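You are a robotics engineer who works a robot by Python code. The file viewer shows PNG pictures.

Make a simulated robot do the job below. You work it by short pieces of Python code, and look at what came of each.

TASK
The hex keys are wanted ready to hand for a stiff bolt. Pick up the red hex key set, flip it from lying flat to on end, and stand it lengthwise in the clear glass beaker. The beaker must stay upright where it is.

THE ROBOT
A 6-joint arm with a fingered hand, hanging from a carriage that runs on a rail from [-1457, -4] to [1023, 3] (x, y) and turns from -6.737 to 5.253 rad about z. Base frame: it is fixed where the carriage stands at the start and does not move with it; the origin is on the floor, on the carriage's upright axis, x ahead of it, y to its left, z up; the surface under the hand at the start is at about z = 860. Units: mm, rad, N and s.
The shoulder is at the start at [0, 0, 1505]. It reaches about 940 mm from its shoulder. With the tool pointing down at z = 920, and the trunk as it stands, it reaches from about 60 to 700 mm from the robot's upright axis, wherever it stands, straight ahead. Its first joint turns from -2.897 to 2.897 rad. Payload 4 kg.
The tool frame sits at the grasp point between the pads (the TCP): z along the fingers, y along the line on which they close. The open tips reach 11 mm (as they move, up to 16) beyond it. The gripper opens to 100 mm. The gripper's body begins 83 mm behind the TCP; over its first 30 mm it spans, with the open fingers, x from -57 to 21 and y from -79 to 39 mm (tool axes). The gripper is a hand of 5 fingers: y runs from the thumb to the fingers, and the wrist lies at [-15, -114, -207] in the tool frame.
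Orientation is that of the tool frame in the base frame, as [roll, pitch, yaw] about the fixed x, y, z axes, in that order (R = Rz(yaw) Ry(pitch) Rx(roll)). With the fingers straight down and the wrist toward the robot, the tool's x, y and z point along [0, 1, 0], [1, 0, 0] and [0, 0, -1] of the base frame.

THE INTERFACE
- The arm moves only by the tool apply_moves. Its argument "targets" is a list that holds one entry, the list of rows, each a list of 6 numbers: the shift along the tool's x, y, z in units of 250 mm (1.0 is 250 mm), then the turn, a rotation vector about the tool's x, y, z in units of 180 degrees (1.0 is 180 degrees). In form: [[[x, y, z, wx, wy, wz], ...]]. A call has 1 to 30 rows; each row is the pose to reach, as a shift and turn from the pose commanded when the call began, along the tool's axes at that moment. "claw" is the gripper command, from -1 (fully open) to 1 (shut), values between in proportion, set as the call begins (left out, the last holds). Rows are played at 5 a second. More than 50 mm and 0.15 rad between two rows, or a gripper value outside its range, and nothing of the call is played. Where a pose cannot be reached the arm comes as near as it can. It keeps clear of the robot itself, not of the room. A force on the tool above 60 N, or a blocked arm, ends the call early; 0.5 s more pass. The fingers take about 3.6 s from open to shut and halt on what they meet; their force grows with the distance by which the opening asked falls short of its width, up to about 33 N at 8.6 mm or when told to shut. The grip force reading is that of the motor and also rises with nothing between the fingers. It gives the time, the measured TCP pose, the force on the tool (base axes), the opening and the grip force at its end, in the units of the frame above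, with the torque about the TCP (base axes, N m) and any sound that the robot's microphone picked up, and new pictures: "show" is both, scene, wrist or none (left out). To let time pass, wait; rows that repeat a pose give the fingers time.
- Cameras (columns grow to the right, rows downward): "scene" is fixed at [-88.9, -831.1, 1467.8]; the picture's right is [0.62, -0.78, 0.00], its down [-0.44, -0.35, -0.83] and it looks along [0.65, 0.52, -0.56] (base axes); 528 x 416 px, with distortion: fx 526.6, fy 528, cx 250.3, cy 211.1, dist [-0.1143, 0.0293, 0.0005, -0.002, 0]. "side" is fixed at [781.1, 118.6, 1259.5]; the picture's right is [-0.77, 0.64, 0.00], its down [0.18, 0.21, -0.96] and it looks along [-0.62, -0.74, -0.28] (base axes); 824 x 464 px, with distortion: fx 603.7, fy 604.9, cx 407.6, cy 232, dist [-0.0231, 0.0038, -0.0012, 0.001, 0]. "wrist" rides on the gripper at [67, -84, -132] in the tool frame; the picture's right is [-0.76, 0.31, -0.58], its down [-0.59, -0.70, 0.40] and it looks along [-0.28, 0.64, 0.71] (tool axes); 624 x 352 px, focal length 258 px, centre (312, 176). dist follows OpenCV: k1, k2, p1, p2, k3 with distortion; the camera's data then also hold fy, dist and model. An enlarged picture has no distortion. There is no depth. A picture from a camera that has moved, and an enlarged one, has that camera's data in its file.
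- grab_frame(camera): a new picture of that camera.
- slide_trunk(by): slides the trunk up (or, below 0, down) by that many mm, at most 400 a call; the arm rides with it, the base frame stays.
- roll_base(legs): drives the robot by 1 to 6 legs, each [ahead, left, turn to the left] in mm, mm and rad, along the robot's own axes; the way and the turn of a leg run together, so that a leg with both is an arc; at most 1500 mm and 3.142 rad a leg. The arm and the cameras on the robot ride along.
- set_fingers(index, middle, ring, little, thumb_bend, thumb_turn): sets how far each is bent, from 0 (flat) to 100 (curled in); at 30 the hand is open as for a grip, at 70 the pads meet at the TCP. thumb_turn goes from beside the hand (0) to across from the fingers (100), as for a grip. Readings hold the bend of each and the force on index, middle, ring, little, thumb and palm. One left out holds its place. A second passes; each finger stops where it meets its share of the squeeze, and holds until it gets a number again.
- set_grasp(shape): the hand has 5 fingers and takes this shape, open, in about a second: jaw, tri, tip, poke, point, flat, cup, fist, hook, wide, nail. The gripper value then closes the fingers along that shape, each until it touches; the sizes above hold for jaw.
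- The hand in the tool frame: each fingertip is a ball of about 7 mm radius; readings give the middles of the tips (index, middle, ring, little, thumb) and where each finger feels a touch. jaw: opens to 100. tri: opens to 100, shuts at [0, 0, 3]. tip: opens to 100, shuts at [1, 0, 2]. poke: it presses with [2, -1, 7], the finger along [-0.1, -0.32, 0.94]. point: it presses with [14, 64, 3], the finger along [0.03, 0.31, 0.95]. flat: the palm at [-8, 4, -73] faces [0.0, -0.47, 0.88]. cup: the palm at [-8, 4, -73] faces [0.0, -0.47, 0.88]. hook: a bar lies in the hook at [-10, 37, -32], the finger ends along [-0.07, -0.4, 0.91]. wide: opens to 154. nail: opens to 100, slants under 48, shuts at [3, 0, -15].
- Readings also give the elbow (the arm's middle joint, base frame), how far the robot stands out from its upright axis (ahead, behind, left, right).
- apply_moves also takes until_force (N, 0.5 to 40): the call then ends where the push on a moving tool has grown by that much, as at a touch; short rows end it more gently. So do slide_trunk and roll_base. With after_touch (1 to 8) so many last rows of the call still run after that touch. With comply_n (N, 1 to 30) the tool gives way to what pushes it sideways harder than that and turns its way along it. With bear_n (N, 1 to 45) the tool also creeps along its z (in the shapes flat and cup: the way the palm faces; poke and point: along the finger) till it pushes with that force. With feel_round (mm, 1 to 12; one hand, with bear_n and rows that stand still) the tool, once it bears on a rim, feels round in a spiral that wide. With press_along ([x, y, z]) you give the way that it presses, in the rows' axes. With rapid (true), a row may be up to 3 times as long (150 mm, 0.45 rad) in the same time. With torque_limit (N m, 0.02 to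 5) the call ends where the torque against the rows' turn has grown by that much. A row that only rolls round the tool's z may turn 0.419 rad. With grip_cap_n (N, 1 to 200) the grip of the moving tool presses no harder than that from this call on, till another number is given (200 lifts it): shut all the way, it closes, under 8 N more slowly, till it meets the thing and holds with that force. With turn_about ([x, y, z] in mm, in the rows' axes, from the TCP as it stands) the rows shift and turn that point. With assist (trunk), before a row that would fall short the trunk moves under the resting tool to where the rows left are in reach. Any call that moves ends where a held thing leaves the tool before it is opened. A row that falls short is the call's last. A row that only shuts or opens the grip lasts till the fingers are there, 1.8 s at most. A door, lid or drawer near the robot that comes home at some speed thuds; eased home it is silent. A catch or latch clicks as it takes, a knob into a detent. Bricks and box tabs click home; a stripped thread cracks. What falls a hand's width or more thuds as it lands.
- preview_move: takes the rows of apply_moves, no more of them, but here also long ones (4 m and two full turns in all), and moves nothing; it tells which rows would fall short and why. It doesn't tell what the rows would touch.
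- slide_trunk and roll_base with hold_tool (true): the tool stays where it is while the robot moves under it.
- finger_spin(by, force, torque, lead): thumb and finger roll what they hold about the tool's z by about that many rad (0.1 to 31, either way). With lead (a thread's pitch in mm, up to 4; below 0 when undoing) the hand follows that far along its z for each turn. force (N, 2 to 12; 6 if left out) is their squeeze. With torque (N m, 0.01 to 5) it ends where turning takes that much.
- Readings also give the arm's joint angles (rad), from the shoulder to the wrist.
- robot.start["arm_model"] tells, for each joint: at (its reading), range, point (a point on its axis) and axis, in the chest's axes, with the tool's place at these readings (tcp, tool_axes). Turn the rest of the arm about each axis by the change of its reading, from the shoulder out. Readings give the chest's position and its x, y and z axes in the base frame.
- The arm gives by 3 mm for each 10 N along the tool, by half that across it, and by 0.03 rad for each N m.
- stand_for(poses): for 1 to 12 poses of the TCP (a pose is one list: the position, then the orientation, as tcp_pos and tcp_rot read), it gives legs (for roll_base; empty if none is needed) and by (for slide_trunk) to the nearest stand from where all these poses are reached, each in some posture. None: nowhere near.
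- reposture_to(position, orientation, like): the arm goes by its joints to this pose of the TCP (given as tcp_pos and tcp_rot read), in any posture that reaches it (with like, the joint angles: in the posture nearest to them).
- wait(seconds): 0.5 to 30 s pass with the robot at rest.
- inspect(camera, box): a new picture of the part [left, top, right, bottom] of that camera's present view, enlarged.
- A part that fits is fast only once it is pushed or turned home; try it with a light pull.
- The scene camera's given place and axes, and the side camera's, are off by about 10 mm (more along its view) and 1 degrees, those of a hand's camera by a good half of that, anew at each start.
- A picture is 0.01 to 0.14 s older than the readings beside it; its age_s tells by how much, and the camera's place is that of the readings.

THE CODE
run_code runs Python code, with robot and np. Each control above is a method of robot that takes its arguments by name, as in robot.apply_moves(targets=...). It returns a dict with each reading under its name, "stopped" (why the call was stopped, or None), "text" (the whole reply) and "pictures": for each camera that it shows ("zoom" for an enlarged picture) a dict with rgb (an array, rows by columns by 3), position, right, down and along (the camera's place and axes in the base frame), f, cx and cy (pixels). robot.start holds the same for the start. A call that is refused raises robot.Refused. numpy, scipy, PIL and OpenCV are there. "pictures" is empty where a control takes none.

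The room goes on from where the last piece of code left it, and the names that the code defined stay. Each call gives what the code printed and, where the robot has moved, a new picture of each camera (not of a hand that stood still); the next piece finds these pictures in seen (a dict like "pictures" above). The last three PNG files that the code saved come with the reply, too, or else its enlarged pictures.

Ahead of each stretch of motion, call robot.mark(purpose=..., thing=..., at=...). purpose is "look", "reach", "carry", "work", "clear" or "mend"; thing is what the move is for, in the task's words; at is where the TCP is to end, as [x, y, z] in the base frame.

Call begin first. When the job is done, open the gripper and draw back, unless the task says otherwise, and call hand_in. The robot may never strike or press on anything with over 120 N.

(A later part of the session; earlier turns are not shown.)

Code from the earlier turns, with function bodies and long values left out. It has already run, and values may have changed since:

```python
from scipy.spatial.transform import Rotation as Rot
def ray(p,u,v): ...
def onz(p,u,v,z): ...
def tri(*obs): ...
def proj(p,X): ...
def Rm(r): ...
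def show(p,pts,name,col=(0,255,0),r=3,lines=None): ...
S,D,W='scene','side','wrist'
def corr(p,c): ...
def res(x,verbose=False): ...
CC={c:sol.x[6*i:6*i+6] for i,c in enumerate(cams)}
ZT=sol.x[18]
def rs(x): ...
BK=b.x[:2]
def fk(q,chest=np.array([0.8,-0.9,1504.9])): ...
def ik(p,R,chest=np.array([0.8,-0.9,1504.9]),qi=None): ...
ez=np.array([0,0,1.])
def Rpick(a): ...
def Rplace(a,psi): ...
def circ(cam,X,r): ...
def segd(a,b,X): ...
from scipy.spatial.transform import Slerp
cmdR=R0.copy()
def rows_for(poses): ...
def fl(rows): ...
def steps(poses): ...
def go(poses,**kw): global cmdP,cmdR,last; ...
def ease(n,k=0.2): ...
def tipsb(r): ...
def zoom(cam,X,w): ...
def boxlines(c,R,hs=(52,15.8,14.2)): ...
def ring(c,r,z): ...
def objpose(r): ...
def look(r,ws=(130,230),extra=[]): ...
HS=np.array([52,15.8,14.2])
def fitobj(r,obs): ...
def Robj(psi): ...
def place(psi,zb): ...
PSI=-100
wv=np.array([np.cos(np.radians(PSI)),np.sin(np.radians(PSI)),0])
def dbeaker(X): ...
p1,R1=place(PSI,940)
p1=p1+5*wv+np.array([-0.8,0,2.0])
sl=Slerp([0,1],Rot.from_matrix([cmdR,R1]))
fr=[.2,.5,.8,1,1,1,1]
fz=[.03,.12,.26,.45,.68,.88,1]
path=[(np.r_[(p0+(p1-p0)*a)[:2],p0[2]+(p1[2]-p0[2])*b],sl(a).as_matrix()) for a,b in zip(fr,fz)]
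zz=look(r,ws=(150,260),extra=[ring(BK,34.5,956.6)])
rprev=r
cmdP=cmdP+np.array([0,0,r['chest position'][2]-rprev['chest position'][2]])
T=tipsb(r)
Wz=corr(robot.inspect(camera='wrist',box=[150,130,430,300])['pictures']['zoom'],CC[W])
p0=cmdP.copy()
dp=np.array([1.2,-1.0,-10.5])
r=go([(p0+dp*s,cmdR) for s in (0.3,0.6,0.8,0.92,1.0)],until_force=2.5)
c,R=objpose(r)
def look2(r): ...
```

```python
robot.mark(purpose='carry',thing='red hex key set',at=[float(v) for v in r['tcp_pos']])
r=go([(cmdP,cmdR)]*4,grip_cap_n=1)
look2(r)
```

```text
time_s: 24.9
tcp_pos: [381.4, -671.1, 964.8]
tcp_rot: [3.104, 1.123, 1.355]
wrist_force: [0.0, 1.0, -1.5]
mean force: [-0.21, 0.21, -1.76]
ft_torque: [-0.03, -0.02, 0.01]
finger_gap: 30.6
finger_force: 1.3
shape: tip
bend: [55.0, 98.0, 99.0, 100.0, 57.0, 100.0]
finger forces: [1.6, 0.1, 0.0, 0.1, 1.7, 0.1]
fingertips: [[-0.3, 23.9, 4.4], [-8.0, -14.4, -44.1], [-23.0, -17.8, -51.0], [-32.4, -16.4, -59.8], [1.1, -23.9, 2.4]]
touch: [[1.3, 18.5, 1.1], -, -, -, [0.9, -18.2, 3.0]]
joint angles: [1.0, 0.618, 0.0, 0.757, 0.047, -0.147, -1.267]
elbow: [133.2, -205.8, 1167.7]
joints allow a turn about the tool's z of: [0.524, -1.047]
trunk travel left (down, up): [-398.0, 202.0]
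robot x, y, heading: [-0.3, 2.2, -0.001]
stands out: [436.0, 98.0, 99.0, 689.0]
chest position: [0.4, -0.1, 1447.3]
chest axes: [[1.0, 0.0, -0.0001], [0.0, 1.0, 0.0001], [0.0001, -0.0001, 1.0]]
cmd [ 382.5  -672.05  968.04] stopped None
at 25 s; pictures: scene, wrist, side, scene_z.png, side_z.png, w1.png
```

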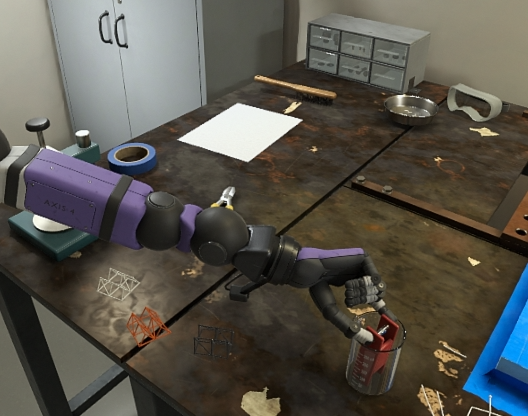

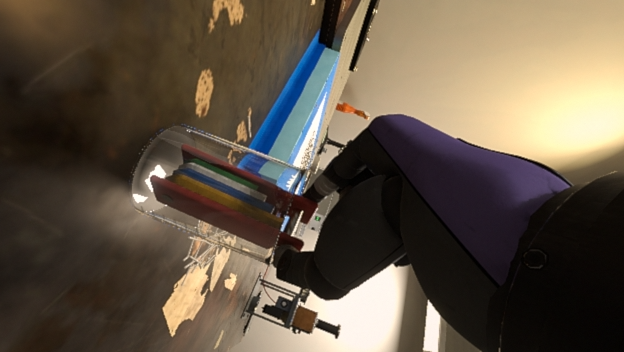

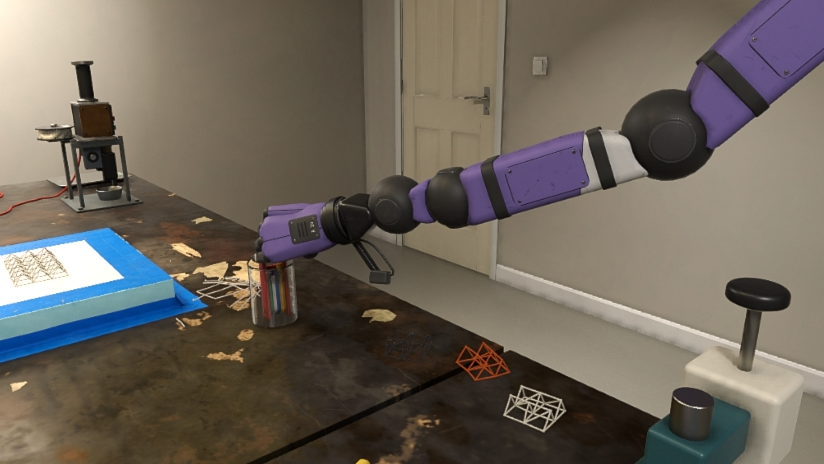

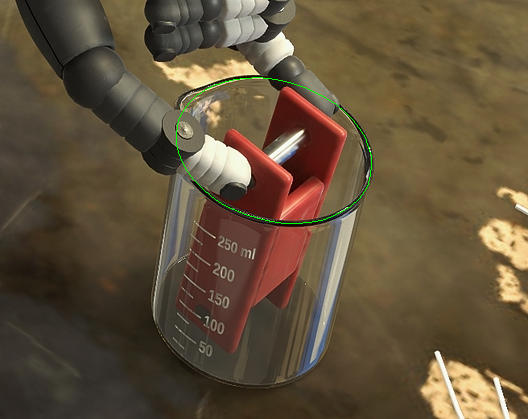

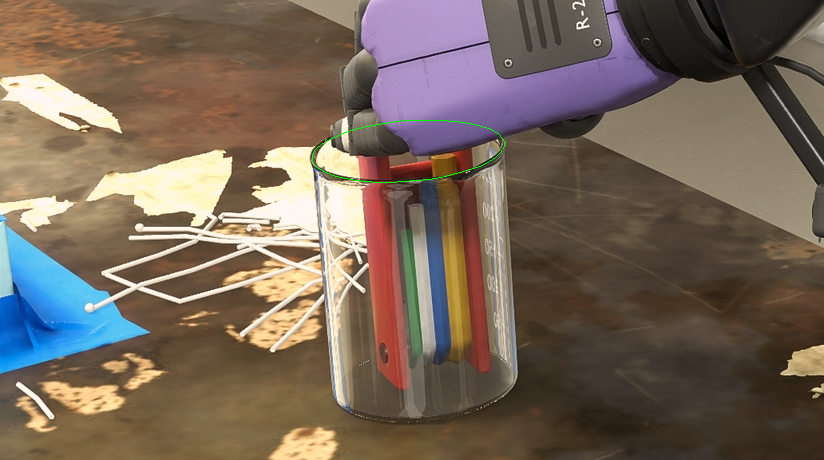

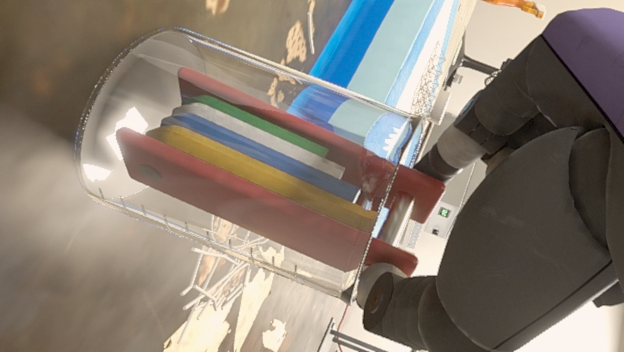

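```python
obs=[(zz[S],HS*[-1,1,1],(227,127)),(zz[S],HS*[-1,1,-1],(292,175)),(zz[S],HS*[-1,-1,1],(284,84)),(zz[S],HS*[-1,-1,-1],(348,131)),(zz[S],HS*[1,1,1],(175,307)),(zz[S],HS*[1,1,-1],(232,356)),(zz[S],HS*[1,-1,-1],(286,309)),
     (zz[D],HS*[1,1,1],(491,372)),(zz[D],HS*[1,-1,1],(402,390)),(zz[D],HS*[1,-1,-1],(377,370))]
oc_t,oR_t=fitobj(r,obs)
c,R=objpose(r);print('bottom',c+52*R[:,0],'axis',R[:,0],BK)
for a in(-1,1):
    for b_ in(-1,1):
        X=c+R@(HS*[1,a,b_]);print(X,np.linalg.norm(X[:2]-BK))
T=tipsb(r);print(T[[0,4]],np.linalg.norm(T[[0,4],:2]-BK,axis=1))
Wz=corr(robot.inspect(camera='wrist',box=[230,160,380,300])['pictures']['zoom'],CC[W]);Wz['rgb']=(255*(Wz['rgb']/255.)**0.55);show(Wz,[],'w1.png')
z=zoom(S,np.r_[BK,962]+[-10,10,0],88);show(z,[],'s1.png')
```

```text
shift [2.45 2.05 3.71] deg [ 0.26 -4.17  0.73] res [ 0.67 -1.02  0.35  1.47 -1.04 -0.4  -0.66  0.75  2.55 -2.82  3.37 -1.67
  0.96  0.28 -3.32  1.05  3.54  1.99  6.04 -0.65]
bottom [ 379.64 -667.98  868.34] axis [ 0.    0.07 -1.  ] [ 382.55 -670.56]
[ 392.53 -684.83  867.15] 17.406846526191675
[ 397.8  -656.99  869.13] 20.41511608781254
[ 361.47 -678.98  867.54] 22.689396963071335
[ 366.75 -651.14  869.52] 25.04088768317654
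[[ 404.19 -679.46  963.56]
 [ 357.62 -668.44  962.38]] [23.4  25.01]
at 25 s; pictures: w1.png, s1.png
```

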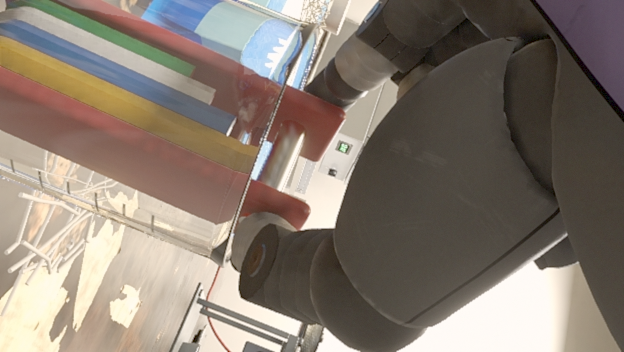

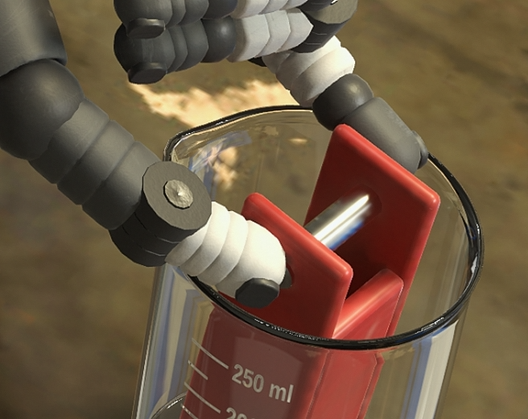

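```python
END=np.array(r['tcp_pos'])+ez*115-wv*70
robot.mark(purpose='clear',thing='red hex key set',at=[float(v) for v in END])
p0=cmdP.copy()
r=go([(p0+[0.5,0,0.6],cmdR),(p0+[0.8,0,1.3],cmdR),(p0+[0.8,0,2.0],cmdR)],claw=0.25)
print(tipsb(r)[[0,4]])
look2(r)
```

```text
time_s: 27.8
tcp_pos: [382.1, -671.5, 966.6]
tcp_rot: [3.104, 1.123, 1.355]
wrist_force: [0.2, 0.2, 0.1]
ft_torque: [0.02, 0.01, 0.01]
finger_gap: 31.9
finger_force: 0.0
shape: tip
bend: [52.0, 91.0, 93.0, 96.0, 55.0, 100.0]
finger forces: [0.0, 0.0, 0.1, 0.1, 0.0, 0.0]
fingertips: [[-0.1, 26.1, 3.5], [-9.7, -11.8, -31.6], [-23.7, -17.1, -40.7], [-32.8, -16.4, -49.3], [0.7, -26.4, 2.7]]
joint angles: [0.998, 0.62, 0.0, 0.761, 0.049, -0.152, -1.269]
elbow: [133.2, -205.8, 1167.7]
joints allow a turn about the tool's z of: [0.524, -1.047]
trunk travel left (down, up): [-398.0, 202.0]
robot x, y, heading: [-0.3, 2.2, -0.001]
stands out: [436.0, 98.0, 99.0, 690.0]
chest position: [0.5, -0.2, 1447.3]
chest axes: [[1.0, 0.0, 0.0], [0.0, 1.0, 0.0], [0.0, 0.0, 1.0]]
cmd [ 383.3  -672.05  970.04] stopped None
[[ 407.21 -679.37  965.6 ]
 [ 355.78 -668.83  964.37]]
at 28 s; pictures: scene, wrist, side, scene_z.png, side_z.png, w1.png
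```

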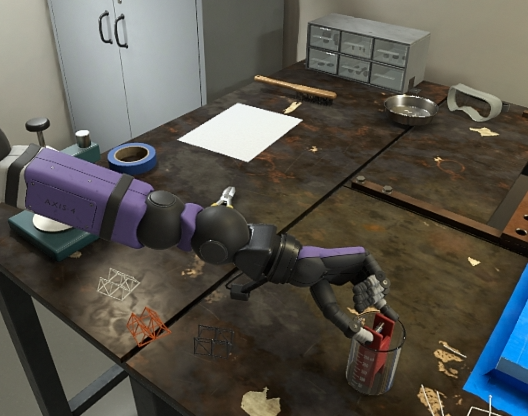

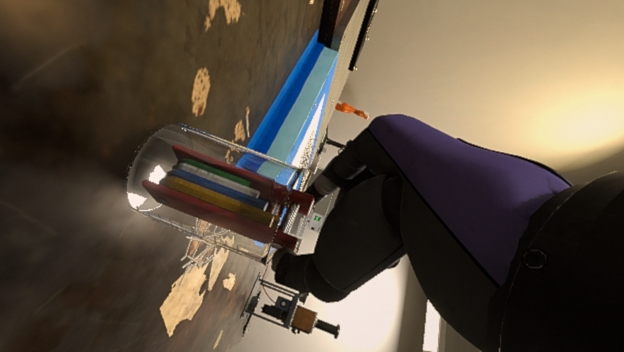

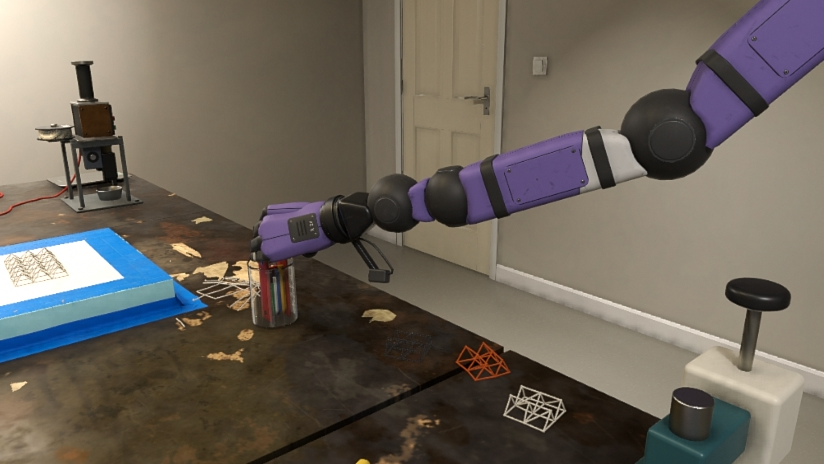

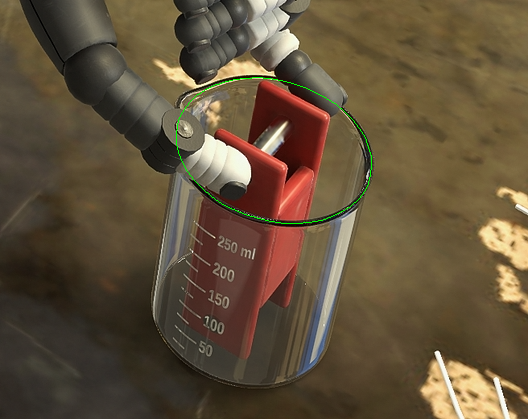

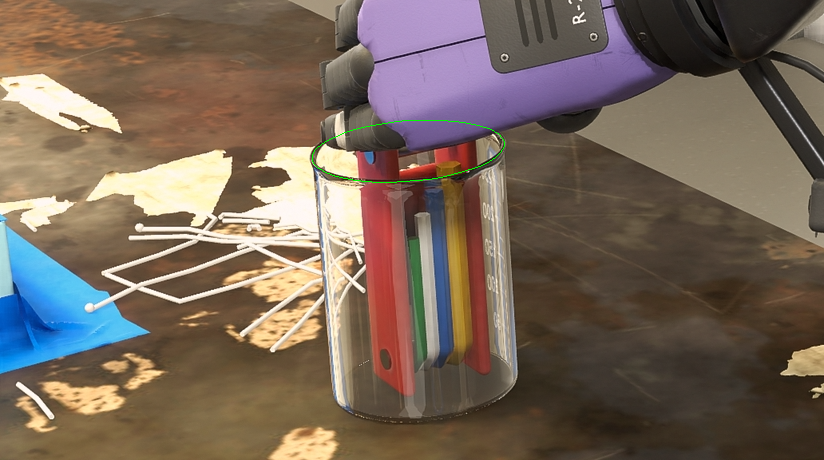

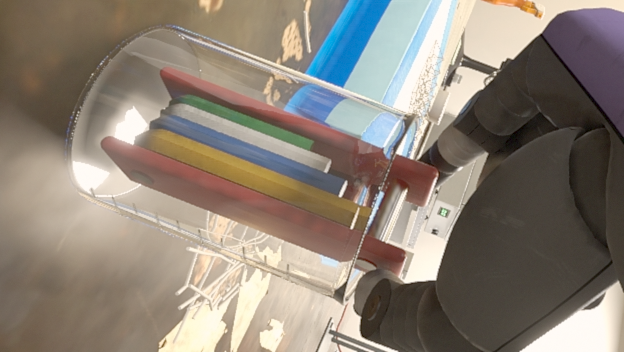

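```python
robot.mark(purpose='clear',thing='red hex key set',at=[float(v) for v in END])
p0=cmdP.copy()
r=go([(p0+ez*h,cmdR) for h in (4,12,22)])
if not r['stopped'] and max(r['finger forces'])<0.6:
    p0=cmdP.copy()
    r=go([(p0+ez*92*(1-(1-s)**1.5 if s<1 else 1)-wv*70*s**1.5,cmdR) for s in ease(10,0.25)],claw=-1,grip_cap_n=200)
for cam,w in((S,140),(D,200)):
    z=zoom(cam,np.r_[BK,920],w);show(z,[],cam+'_z.png',lines=[ring(BK,34.5,956.6),ring(BK,33.8,ZT+1)]);zz[cam]=z
```

```text
time_s: 28.9
tcp_pos: [382.3, -672.5, 988.9]
tcp_rot: [3.104, 1.123, 1.355]
wrist_force: [0.6, 0.4, -0.2]
ft_torque: [0.0, -0.01, -0.02]
finger_gap: 31.9
finger_force: 0.0
shape: tip
bend: [52.0, 91.0, 93.0, 96.0, 55.0, 100.0]
finger forces: [0.0, 0.0, 0.1, 0.0, 0.0, 0.1]
fingertips: [[-0.1, 26.1, 3.5], [-9.7, -11.8, -31.6], [-23.7, -17.1, -40.7], [-32.8, -16.4, -49.3], [0.7, -26.4, 2.7]]
joint angles: [0.998, 0.593, 0.0, 0.874, 0.051, -0.239, -1.272]
elbow: [128.8, -202.6, 1160.2]
joints allow a turn about the tool's z of: [0.698, -1.047]
trunk travel left (down, up): [-398.0, 202.0]
robot x, y, heading: [-0.3, 2.2, -0.001]
stands out: [436.0, 98.0, 99.0, 689.0]
chest position: [0.5, -0.2, 1447.3]
chest axes: [[1.0, 0.0, 0.0], [0.0, 1.0, 0.0], [0.0, 0.0, 1.0]]
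cmd [ 383.3  -672.05  992.04] stopped None
time_s: 31.2
tcp_pos: [394.8, -602.1, 1080.8]
tcp_rot: [3.104, 1.123, 1.355]
wrist_force: [0.3, 0.8, 0.6]
ft_torque: [0.02, -0.01, 0.0]
finger_gap: 99.4
finger_force: 0.0
shape: tip
bend: [30.0, 91.0, 93.0, 96.0, 27.0, 98.0]
finger forces: [0.1, 0.0, 0.0, 0.0, 0.0, 0.0]
fingertips: [[0.6, 54.8, 0.0], [-9.7, -11.8, -31.6], [-23.7, -17.1, -40.7], [-32.8, -16.4, -49.3], [0.2, -57.5, 3.2]]
joint angles: [0.883, 0.426, 0.0, 1.433, 0.194, -0.627, -1.335]
elbow: [119.3, -145.1, 1125.1]
joints allow a turn about the tool's z of: [1.222, -1.222]
trunk travel left (down, up): [-398.0, 202.0]
robot x, y, heading: [-0.3, 2.2, -0.001]
stands out: [458.0, 100.0, 100.0, 621.0]
chest position: [0.5, -0.2, 1447.3]
chest axes: [[1.0, 0.0, 0.0], [0.0, 1.0, 0.0001], [0.0, -0.0001, 1.0]]
cmd [ 395.46 -603.11 1084.04] stopped None
at 31 s; pictures: scene, wrist, side, scene_z.png, side_z.png
```

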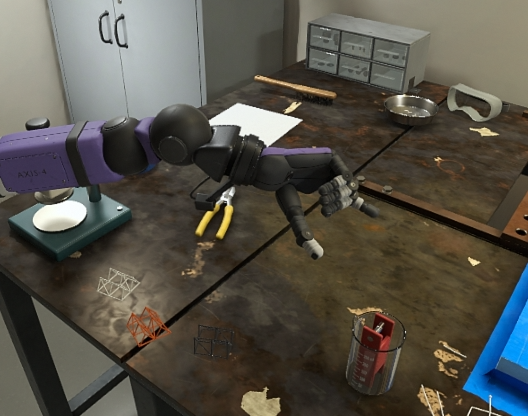

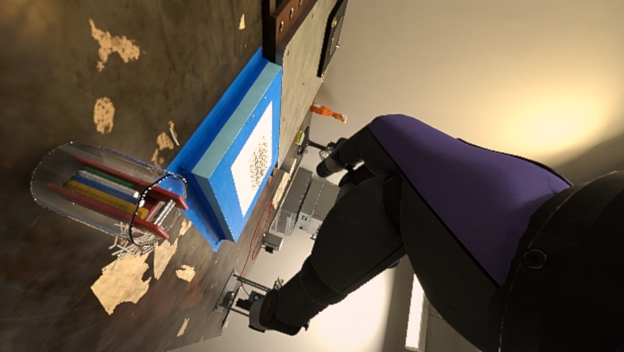

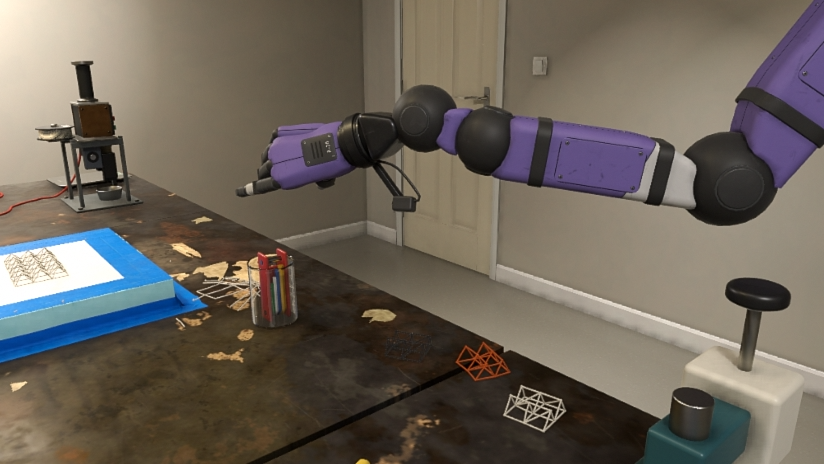

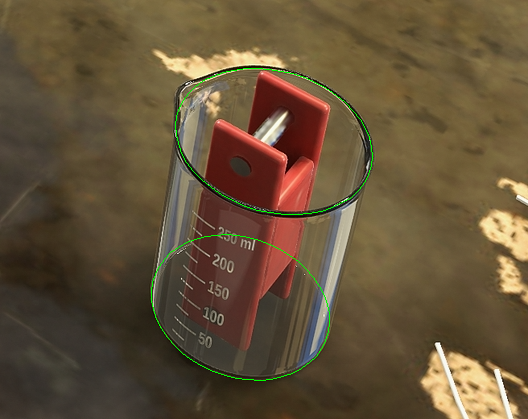

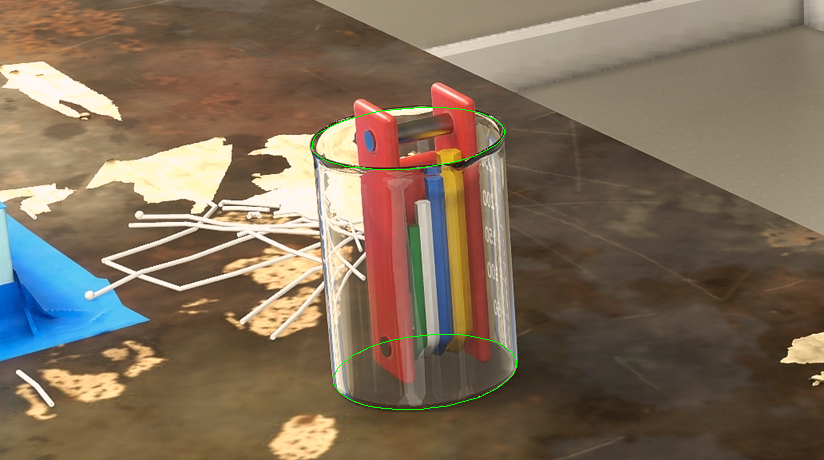

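Request:
hand_in()

```text
Handed in.
```

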